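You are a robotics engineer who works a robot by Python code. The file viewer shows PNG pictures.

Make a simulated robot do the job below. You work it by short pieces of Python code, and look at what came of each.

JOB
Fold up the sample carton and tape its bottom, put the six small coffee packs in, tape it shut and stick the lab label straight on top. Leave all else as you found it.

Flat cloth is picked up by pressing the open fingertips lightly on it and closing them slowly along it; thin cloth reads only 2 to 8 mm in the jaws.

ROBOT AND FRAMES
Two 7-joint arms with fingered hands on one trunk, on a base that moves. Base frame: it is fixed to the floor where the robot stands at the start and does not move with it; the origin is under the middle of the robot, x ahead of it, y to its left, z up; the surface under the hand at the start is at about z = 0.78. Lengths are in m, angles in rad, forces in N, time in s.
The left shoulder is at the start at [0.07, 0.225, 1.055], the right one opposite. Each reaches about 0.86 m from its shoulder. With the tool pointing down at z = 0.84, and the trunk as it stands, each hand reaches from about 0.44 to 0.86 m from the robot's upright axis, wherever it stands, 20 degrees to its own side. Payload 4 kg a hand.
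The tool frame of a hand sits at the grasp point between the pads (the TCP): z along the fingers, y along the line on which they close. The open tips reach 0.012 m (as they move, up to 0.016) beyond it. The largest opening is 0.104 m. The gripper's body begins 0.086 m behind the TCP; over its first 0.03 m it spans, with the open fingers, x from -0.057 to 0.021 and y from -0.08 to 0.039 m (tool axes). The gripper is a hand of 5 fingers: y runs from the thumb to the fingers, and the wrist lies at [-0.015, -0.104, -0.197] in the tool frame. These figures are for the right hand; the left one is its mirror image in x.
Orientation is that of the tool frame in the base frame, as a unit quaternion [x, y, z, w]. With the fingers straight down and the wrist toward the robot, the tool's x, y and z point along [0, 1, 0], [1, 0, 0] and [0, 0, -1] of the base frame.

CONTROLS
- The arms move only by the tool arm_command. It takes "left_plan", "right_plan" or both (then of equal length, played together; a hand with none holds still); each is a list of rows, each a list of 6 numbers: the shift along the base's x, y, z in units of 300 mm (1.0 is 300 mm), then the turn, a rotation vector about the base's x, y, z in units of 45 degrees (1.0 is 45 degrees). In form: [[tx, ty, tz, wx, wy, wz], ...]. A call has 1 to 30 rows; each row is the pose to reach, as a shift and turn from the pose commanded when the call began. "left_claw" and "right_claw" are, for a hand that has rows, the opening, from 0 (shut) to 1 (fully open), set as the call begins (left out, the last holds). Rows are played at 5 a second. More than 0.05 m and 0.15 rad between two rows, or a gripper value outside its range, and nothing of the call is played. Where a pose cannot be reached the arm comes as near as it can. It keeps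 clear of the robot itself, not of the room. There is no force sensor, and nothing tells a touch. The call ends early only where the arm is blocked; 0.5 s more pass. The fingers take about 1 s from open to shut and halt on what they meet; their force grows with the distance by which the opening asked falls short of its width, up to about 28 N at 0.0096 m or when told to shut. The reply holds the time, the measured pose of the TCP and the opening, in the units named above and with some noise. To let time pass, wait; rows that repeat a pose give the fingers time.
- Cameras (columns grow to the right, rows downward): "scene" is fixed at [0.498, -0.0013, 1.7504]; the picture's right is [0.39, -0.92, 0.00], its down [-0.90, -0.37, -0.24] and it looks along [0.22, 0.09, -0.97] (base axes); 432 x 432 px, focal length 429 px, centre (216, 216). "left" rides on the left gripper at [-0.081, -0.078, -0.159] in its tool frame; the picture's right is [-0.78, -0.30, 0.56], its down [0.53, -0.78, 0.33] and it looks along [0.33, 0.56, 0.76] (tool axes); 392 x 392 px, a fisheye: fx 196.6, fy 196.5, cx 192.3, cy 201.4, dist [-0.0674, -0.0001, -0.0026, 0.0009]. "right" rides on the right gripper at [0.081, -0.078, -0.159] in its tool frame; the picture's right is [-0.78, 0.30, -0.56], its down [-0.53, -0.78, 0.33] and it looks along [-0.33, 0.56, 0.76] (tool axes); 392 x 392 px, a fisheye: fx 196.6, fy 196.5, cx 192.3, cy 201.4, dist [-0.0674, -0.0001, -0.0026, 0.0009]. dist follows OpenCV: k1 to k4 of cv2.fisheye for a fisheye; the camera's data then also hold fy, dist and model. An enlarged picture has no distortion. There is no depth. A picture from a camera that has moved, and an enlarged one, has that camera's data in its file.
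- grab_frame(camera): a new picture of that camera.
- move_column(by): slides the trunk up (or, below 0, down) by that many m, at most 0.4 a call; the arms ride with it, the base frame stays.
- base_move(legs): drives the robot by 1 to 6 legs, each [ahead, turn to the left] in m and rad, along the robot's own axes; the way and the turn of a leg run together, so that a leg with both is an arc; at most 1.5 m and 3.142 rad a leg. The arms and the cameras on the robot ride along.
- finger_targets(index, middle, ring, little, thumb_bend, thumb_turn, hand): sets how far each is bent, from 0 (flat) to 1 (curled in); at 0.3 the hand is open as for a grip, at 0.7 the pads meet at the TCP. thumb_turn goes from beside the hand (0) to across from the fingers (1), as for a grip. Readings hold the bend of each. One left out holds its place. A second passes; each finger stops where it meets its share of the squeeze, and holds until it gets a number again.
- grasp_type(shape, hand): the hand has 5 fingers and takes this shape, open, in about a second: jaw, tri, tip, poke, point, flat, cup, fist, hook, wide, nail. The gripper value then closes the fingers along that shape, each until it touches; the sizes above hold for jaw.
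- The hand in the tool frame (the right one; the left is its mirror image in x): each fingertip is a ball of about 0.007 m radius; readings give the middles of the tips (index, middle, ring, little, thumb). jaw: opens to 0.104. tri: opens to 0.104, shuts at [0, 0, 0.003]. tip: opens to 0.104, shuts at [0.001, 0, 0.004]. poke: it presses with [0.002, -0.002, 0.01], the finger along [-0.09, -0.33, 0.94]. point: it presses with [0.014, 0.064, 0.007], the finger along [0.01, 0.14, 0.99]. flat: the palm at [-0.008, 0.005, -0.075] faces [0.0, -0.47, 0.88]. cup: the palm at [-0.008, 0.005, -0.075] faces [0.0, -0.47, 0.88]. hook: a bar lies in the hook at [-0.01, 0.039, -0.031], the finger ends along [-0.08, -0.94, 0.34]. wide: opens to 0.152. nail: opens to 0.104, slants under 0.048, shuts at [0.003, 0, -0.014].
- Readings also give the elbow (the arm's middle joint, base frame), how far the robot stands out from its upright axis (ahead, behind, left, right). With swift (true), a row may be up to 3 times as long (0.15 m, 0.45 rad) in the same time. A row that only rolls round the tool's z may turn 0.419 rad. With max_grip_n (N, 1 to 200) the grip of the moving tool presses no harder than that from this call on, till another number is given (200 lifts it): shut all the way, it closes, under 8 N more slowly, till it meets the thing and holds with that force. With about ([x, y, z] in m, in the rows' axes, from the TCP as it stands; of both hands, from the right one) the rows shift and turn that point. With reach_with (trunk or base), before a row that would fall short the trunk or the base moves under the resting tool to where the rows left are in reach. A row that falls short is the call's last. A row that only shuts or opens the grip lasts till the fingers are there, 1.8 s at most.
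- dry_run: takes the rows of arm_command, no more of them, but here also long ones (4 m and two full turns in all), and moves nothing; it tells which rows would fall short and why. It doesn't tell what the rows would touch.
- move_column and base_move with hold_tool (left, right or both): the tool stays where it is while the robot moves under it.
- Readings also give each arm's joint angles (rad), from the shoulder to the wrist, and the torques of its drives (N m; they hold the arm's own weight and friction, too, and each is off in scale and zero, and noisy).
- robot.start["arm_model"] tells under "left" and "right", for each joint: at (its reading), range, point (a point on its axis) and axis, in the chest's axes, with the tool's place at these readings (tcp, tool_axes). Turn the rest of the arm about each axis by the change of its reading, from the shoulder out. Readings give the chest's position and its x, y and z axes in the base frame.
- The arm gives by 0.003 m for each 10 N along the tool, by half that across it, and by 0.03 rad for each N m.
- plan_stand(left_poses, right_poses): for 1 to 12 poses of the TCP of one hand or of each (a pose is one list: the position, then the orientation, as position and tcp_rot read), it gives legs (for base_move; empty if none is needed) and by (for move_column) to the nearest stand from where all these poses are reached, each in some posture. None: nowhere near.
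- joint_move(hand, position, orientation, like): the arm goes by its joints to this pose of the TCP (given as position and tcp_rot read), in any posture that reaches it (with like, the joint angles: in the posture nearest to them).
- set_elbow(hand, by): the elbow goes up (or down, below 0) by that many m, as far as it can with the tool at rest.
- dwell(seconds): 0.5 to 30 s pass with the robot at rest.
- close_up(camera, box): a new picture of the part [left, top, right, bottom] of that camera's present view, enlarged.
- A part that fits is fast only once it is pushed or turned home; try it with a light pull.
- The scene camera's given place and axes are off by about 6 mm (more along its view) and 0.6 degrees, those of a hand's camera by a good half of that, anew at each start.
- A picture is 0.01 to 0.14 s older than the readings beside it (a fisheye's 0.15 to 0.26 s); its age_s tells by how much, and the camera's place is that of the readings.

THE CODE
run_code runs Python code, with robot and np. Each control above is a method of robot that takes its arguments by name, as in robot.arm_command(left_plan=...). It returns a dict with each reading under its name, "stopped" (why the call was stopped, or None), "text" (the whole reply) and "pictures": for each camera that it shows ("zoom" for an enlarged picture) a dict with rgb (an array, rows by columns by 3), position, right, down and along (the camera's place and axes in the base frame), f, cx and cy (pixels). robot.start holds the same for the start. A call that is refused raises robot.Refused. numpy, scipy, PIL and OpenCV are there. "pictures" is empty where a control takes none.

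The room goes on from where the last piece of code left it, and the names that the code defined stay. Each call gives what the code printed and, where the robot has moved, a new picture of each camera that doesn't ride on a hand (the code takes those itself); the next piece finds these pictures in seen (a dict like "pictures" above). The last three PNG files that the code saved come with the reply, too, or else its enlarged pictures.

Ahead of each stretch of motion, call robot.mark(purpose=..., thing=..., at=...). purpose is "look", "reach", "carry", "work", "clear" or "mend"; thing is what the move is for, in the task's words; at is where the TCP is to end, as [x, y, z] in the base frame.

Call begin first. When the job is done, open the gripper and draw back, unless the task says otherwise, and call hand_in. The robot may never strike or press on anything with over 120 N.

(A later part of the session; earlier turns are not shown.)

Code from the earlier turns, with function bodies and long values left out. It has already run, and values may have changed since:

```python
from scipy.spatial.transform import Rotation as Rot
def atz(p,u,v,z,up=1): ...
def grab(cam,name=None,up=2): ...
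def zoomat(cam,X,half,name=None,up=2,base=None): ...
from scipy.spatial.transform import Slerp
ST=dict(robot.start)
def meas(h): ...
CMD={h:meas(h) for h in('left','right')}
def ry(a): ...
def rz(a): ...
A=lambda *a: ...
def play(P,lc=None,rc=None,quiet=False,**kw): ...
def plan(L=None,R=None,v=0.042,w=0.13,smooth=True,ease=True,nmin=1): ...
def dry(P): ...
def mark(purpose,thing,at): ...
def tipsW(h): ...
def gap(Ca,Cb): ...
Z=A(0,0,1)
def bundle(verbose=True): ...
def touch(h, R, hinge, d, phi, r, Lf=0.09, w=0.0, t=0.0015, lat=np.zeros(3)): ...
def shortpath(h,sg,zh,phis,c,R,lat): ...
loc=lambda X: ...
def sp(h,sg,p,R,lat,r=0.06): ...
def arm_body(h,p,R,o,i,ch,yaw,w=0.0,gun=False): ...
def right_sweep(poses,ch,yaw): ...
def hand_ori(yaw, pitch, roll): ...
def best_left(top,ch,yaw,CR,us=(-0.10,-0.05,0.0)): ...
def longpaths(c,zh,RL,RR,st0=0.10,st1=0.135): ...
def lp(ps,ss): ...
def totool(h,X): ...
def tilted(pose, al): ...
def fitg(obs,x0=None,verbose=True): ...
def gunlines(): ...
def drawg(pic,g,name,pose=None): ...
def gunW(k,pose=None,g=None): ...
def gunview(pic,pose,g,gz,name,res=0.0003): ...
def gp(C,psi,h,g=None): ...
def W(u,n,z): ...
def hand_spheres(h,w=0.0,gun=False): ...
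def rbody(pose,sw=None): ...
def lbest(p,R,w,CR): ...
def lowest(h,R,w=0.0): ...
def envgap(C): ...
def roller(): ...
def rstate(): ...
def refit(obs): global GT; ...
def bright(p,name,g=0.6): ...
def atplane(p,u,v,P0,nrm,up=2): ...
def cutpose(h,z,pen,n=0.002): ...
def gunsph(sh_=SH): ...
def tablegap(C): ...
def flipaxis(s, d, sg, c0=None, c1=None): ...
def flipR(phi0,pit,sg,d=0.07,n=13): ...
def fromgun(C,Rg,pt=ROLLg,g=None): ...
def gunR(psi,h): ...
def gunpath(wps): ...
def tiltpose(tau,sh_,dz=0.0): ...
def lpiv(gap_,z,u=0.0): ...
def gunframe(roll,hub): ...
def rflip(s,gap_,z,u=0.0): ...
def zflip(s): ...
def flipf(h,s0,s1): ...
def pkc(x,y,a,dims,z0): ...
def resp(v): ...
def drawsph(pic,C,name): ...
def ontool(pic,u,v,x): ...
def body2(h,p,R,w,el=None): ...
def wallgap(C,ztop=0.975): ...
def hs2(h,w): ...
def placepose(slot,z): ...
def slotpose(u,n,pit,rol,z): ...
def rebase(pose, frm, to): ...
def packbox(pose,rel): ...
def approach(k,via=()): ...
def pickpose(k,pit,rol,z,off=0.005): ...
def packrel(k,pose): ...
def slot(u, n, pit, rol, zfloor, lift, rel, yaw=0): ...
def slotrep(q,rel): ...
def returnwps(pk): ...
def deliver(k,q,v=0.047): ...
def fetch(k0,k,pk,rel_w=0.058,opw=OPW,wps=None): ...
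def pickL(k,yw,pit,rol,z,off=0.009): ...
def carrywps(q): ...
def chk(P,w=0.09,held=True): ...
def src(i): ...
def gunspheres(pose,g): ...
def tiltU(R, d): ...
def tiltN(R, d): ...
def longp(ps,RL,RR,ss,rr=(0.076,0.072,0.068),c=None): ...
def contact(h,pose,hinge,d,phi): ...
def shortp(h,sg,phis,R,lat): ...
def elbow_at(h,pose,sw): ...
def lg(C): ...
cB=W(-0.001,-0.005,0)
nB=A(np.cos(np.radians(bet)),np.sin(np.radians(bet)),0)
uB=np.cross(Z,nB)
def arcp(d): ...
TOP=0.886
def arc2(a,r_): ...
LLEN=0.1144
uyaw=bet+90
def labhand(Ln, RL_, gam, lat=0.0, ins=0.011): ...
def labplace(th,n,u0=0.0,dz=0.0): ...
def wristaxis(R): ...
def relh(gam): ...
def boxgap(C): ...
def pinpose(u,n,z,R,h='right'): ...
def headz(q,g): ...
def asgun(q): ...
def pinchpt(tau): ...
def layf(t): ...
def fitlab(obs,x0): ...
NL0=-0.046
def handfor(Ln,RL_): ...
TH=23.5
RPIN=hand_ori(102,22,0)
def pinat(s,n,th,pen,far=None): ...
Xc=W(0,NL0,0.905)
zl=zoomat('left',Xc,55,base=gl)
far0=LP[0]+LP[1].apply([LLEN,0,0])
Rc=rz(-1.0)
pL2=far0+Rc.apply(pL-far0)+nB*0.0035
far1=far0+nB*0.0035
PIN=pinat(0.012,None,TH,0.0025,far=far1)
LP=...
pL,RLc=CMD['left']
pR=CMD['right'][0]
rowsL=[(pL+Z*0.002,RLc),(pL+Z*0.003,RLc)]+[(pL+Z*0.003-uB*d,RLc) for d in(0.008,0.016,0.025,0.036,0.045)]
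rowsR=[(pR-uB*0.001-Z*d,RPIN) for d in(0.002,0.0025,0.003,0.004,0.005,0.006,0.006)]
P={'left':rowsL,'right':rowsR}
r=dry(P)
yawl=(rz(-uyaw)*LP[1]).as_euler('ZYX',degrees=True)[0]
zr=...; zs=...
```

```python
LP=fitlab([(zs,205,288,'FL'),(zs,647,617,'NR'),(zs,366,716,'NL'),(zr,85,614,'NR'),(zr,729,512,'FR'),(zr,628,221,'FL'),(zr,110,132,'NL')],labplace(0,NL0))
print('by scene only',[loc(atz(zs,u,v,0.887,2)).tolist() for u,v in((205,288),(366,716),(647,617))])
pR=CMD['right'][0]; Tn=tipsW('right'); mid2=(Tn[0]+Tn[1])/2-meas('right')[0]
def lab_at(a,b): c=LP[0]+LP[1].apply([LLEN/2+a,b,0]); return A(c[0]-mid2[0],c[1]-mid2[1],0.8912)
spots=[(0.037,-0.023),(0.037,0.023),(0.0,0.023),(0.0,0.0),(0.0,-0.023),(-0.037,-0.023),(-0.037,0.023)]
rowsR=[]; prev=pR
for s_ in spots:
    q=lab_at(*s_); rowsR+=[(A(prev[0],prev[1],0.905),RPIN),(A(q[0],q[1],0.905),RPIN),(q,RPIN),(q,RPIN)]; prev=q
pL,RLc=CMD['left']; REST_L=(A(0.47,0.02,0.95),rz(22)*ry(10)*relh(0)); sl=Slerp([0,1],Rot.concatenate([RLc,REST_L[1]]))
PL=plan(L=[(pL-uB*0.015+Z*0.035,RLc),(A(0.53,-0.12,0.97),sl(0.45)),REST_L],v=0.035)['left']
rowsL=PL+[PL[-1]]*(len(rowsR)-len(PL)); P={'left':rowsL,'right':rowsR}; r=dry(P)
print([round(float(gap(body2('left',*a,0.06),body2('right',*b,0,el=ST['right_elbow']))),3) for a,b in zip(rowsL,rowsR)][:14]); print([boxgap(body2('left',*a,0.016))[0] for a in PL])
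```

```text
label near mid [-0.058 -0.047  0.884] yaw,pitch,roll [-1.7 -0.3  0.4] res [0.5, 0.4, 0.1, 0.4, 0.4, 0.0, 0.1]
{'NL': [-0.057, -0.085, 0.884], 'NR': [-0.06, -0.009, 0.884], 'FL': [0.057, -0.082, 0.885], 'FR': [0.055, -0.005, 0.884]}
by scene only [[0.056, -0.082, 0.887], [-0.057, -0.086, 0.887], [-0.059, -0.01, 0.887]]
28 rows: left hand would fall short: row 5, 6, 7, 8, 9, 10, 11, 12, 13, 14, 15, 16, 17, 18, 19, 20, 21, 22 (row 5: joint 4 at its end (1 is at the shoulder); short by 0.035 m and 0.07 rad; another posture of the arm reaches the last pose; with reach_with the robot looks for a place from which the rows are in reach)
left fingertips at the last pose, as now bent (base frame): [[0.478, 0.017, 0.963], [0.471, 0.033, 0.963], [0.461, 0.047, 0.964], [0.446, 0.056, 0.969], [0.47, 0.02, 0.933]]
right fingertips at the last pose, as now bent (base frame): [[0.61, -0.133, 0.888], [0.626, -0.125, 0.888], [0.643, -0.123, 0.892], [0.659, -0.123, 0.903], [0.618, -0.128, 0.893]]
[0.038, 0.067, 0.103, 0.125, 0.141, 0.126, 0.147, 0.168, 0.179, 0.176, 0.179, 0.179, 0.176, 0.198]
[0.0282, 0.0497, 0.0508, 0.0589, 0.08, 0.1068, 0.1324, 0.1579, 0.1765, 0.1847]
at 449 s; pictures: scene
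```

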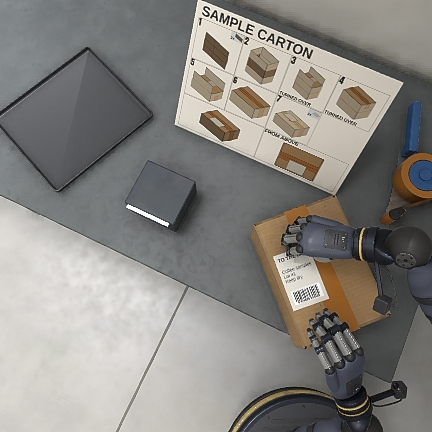

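```python
REST_L=(A(0.52,0.10,0.96),rz(24)*ry(12)*relh(0)); sl=Slerp([0,1],Rot.concatenate([RLc,REST_L[1]]))
PL=plan(L=[(pL-uB*0.006+Z*0.035,RLc),(A(0.575,-0.09,0.98),sl(0.4)),REST_L],v=0.04)['left']
rowsL=PL+[PL[-1]]*(len(rowsR)-len(PL)); P={'left':rowsL,'right':rowsR}; r=dry(P)
g=[round(float(gap(body2('left',*a,0.016),body2('right',*b,0,el=ST['right_elbow']))),3) for a,b in zip(rowsL,rowsR)]; print(g[:14]); gb=[boxgap(body2('left',*a,0.016))[0] for a in PL]; print(gb)
if 'every row' in r['text'] and min(g)>0.015 and min(gb)>0.01:
    mark('work','lab label (press it down)',rowsR[-1][0]); play(P)
    print([loc(x).tolist() for x in tipsW('right')],ST['right_bend'])
    zs=zoomat('scene',Xc,55,'b.png'); gl=grab('left'); zl=zoomat('left',W(0,NL0,0.89),40,'a.png',base=gl)
```

```text
28 rows: every row is in reach
left fingertips at the last pose, as now bent (base frame): [[0.528, 0.098, 0.973], [0.521, 0.113, 0.973], [0.511, 0.127, 0.974], [0.495, 0.135, 0.979], [0.519, 0.1, 0.943]]
right fingertips at the last pose, as now bent (base frame): [[0.61, -0.133, 0.888], [0.626, -0.125, 0.888], [0.643, -0.123, 0.892], [0.659, -0.123, 0.903], [0.618, -0.128, 0.893]]
[0.043, 0.075, 0.084, 0.097, 0.117, 0.101, 0.134, 0.165, 0.186, 0.202, 0.204, 0.204, 0.202, 0.225]
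[0.0313, 0.0509, 0.0558, 0.0688, 0.0705, 0.0742, 0.0972, 0.1309, 0.1596, 0.1736]
left [0.5182 0.1017 0.9588] err mm [-1.8  1.7 -1.2] deg [ 0.1 -0.2  0.3] grip 0.017 q [-0.248, 0.949, 0.176, 2.192, 2.053, 0.433, -1.19] elb [0.0178, 0.0085, 0.8313]
right [ 0.6166 -0.1286  0.8949] err mm [0.3 5.4 3.7] deg [ 0.6 -0.4  0.2] grip 0.0002 q [1.063, 0.171, -0.803, 1.595, 1.272, -1.164, -0.295] elb [0.6196, -0.5547, 0.8722]
t 455.3 chest [0.1791, -0.4609, 1.0207] base [0.183, -0.4606, 0.428] stopped None
[[-0.043, -0.073, 0.893], [-0.025, -0.07, 0.893], [-0.011, -0.061, 0.897], [0.0, -0.049, 0.908], [-0.03, -0.078, 0.903]] [0.72, 0.71, 0.71, 0.71, 0.74, 1.0]
at 455 s; pictures: scene, b.png, a.png
```

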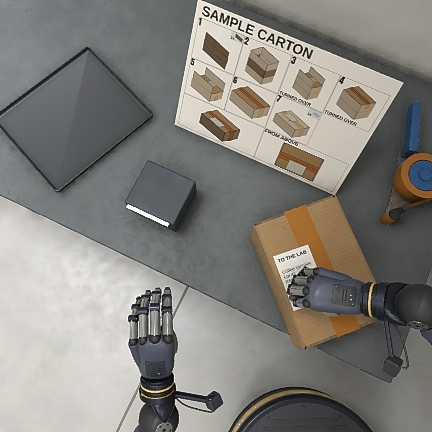

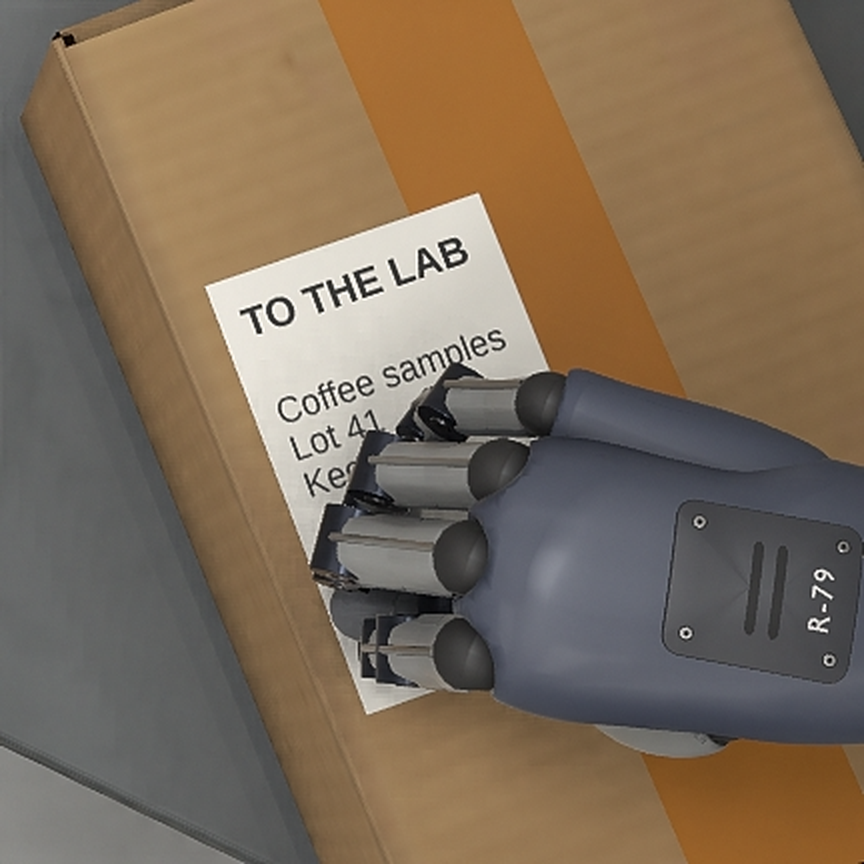

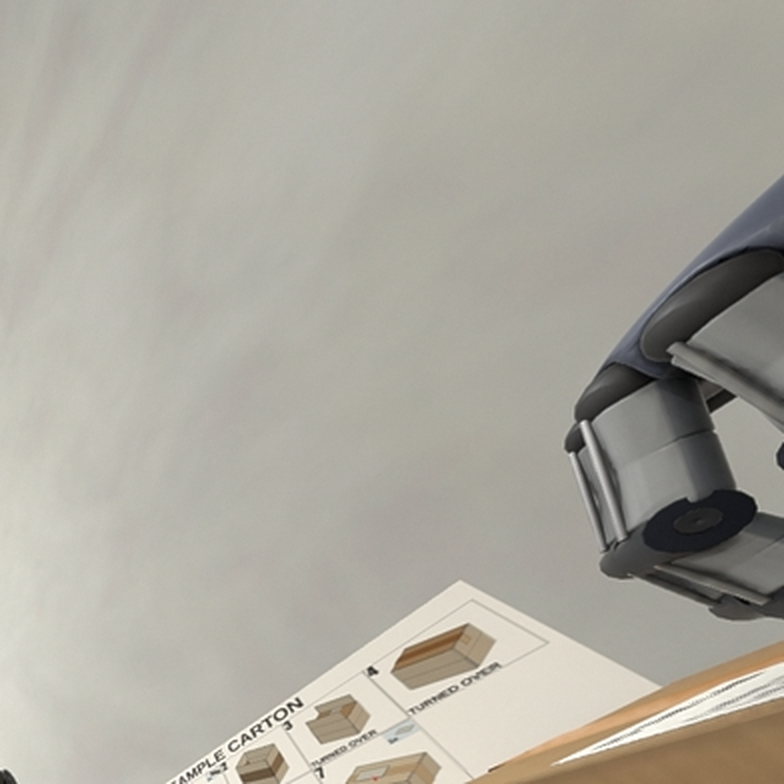

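```python
pR=CMD['right'][0]; d=lab_at(0,0)-pR; d[2]=0; dl=np.linalg.norm(d); d/=dl; print(dl)
t0=tipsW('right')[:2].copy()
mark('work','lab label (smooth it)',pR+d*0.02)
play({'right':[(pR+d*s+Z*0.001,RPIN) for s in(0.007,0.014,0.02)]})
print((tipsW('right')[:2]-t0).round(4),ST['right_bend'])
zs=zoomat('scene',Xc,55,'b.png')
```

```text
0.04356603152342097
right [ 0.6339 -0.1289  0.8964] err mm [-2.1  1.6  4.2] deg [ 0.5 -0.2  0.1] grip 0.0002 q [1.08, 0.166, -0.789, 1.525, 1.307, -1.168, -0.356] elb [0.6204, -0.5556, 0.8817]
t 456.2 chest [0.178, -0.4618, 1.0204] base [0.1829, -0.4607, 0.428] stopped None
[[ 0.0173 -0.0003  0.0015]
 [ 0.0177 -0.0003  0.0023]] [0.72, 0.71, 0.71, 0.71, 0.74, 1.0]
at 456 s; pictures: scene, b.png
```

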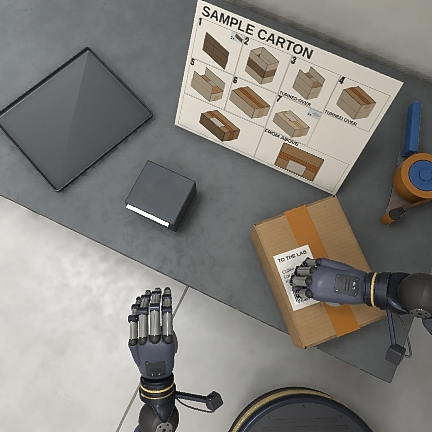

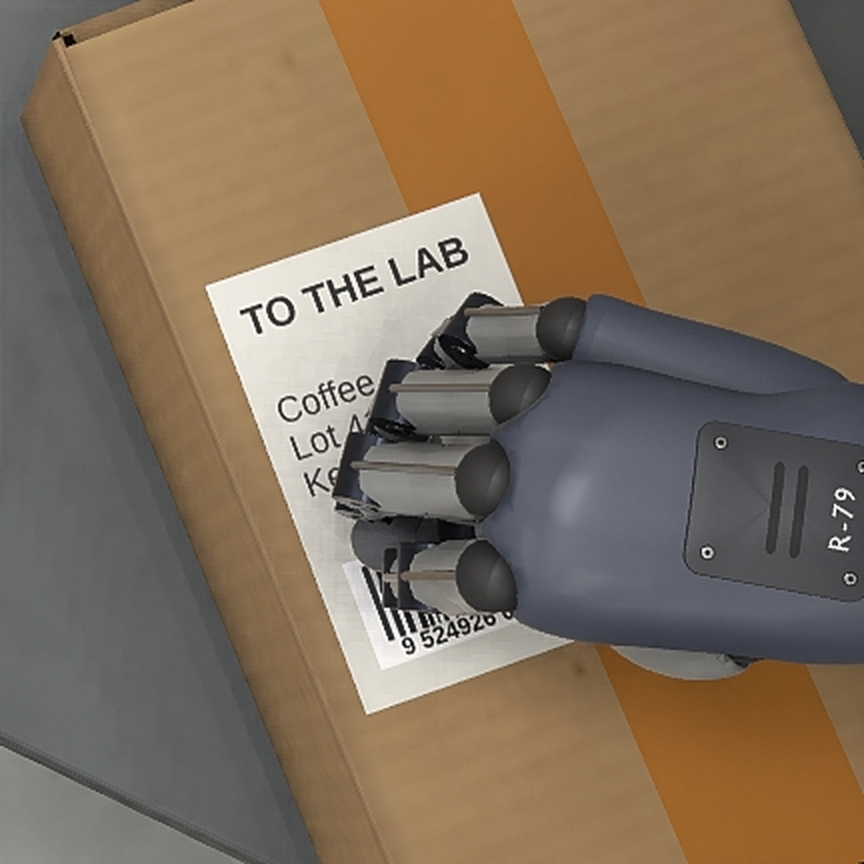

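```python
wp=[(lab_at(a,b)+Z*0.0005,RPIN) for a,b in((0.036,0.0),(0.036,-0.022),(-0.036,-0.022),(-0.036,0.022),(0.036,0.022))]
P=plan(R=wp,v=0.02,smooth=False); r=dry(P)
if 'every row' in r['text']:
    mark('work','lab label (smooth it)',wp[-1][0]); play(P)
    zs=zoomat('scene',Xc,55,'b.png')
    REST_R=(A(0.66,-0.36,1.03),hand_ori(85,25,0)); pR=CMD['right'][0]
    PR=plan(R=[(pR+Z*0.05,RPIN),(A(0.68,-0.2,1.0),hand_ori(96,23,0)),REST_R],v=0.045)
    PR['left']=[(CMD['left'][0],CMD['left'][1])]*len(PR['right']); dry(PR)
```

```text
15 rows: every row is in reach
right fingertips at the last pose, as now bent (base frame): [[0.666, -0.087, 0.888], [0.681, -0.078, 0.889], [0.698, -0.075, 0.892], [0.714, -0.075, 0.904], [0.671, -0.076, 0.899]]
right [ 0.6702 -0.0842  0.8952] err mm [-1.1  1.8  3.5] deg [ 0.4 -0.1  0.3] grip 0.0002 q [1.166, 0.035, -0.775, 1.216, 1.339, -1.147, -0.524] elb [0.6173, -0.5056, 0.9029]
t 459.6 chest [0.178, -0.4618, 1.0204] base [0.1829, -0.4606, 0.428] stopped None
10 rows: every row is in reach
left fingertips at the last pose, as now bent (base frame): [[0.528, 0.098, 0.973], [0.521, 0.113, 0.973], [0.511, 0.127, 0.974], [0.495, 0.135, 0.979], [0.519, 0.1, 0.943]]
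right fingertips at the last pose, as now bent (base frame): [[0.654, -0.359, 1.027], [0.672, -0.355, 1.028], [0.688, -0.357, 1.031], [0.703, -0.363, 1.042], [0.662, -0.35, 1.037]]
at 460 s; pictures: scene, b.png
```

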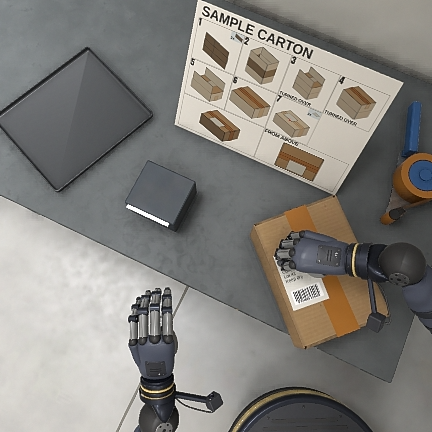

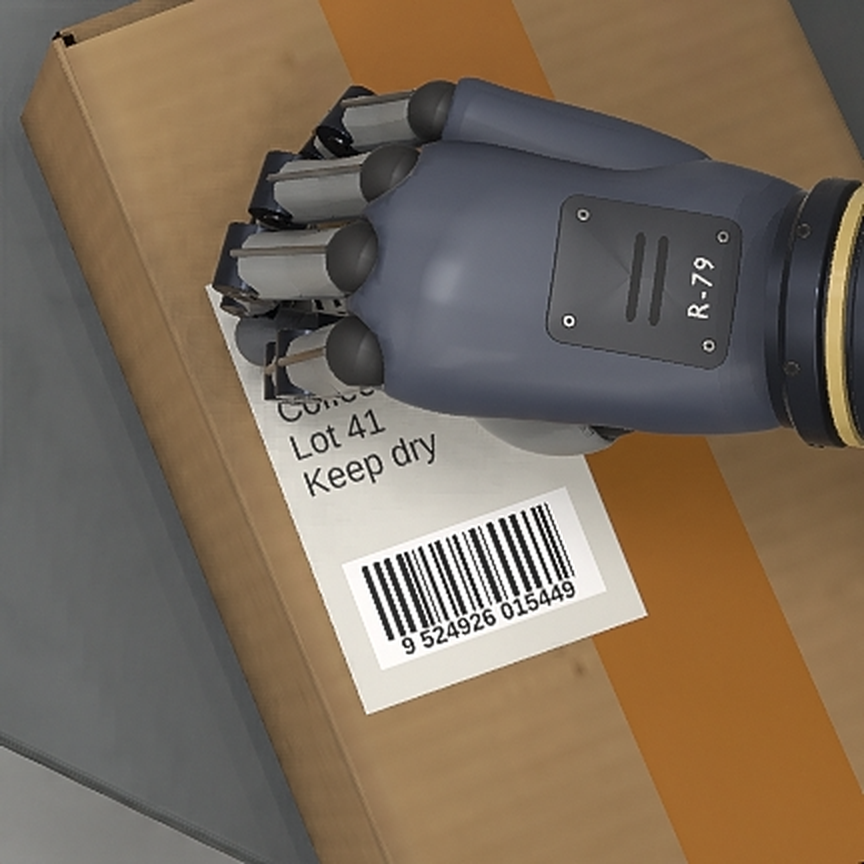

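```python
mark('clear','lab label and sample carton',REST_R[0])
play({'right':PR['right'][:3]},quiet=True)
play({h:PR[h][3:] for h in PR},lc=1.0,rc=1.0)
SC=grab('scene'); zs=zoomat('scene',A(*cB[:2],0.886),95,'a.png'); gr=grab('right'); bright(gr,'b.png',0.8); gl=grab('left'); bright(gl,'c.png',0.8)
print(ST['left_grip_width'],ST['right_grip_width'])
```

```text
right [ 0.6598 -0.3596  1.0303] err mm [-0.2  0.4  0.3] deg [ 0.2 -0.2  0.1] grip 0.0965 q [1.096, 0.691, -0.386, 2.047, 1.522, -1.408, 0.047] elb [0.6392, -0.7281, 0.9163]
left [0.5183 0.1026 0.9593] err mm [-1.7  2.6 -0.7] deg [ 0.1 -0.1  0.2] grip 0.0967 q [-0.25, 0.956, 0.178, 2.196, 2.063, 0.436, -1.194] elb [0.0109, 0.0095, 0.8343]
t 462.5 chest [0.1792, -0.462, 1.0187] base [0.183, -0.4606, 0.428] stopped None
0.0967 0.0965
at 464 s; pictures: scene, a.png, b.png, c.png
```

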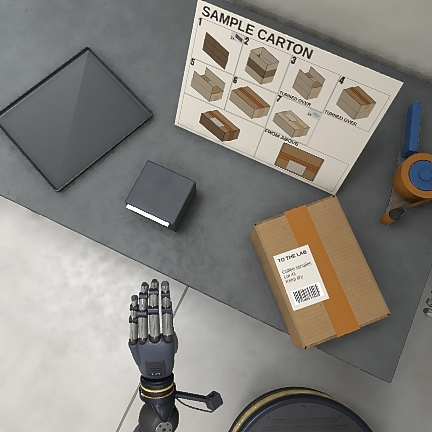

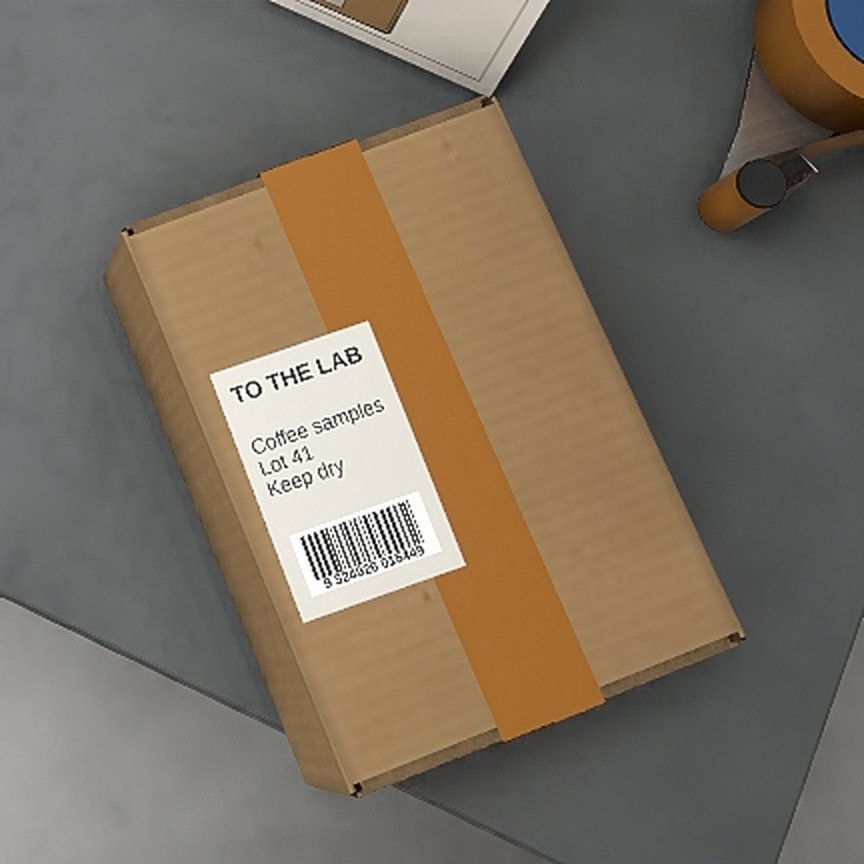

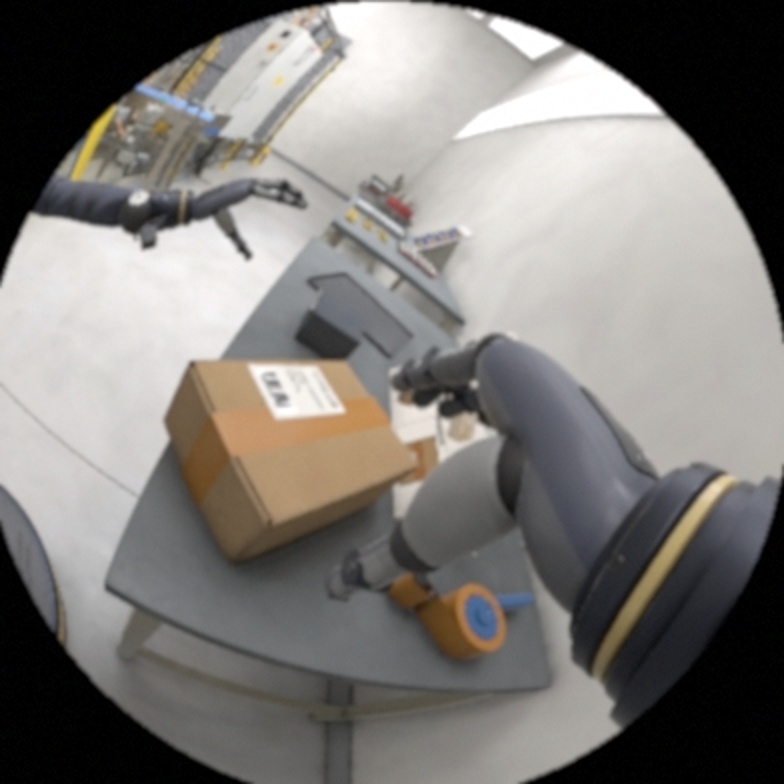

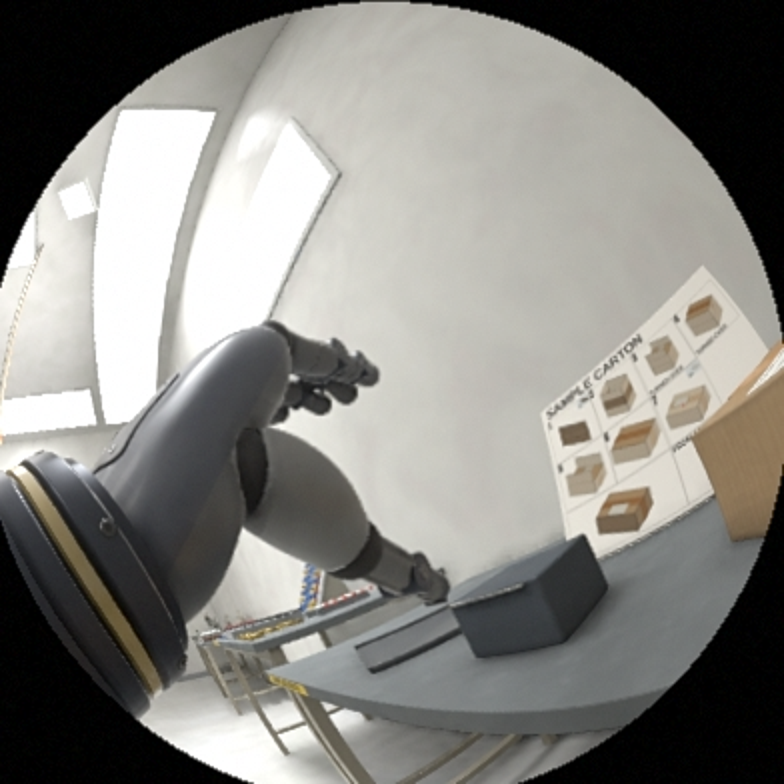

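```python
from PIL import Image
r = robot.grab_frame(camera="scene")
p = r["pictures"]["scene"]
Image.fromarray(np.asarray(p["rgb"]).astype(np.uint8)).resize((864,864), Image.LANCZOS).save("final_scene.png")
print(r["text"][:1500])
```

```text
taken
at 466 s; pictures: final_scene.png
```

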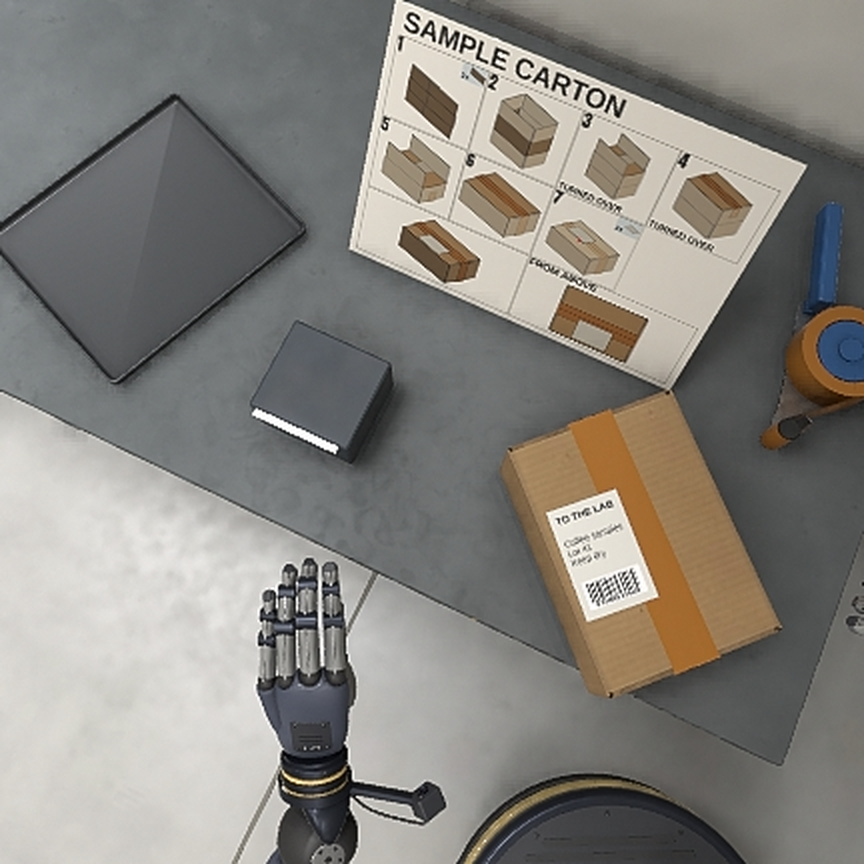

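Request:
hand_in()

```text
Handed in.
```

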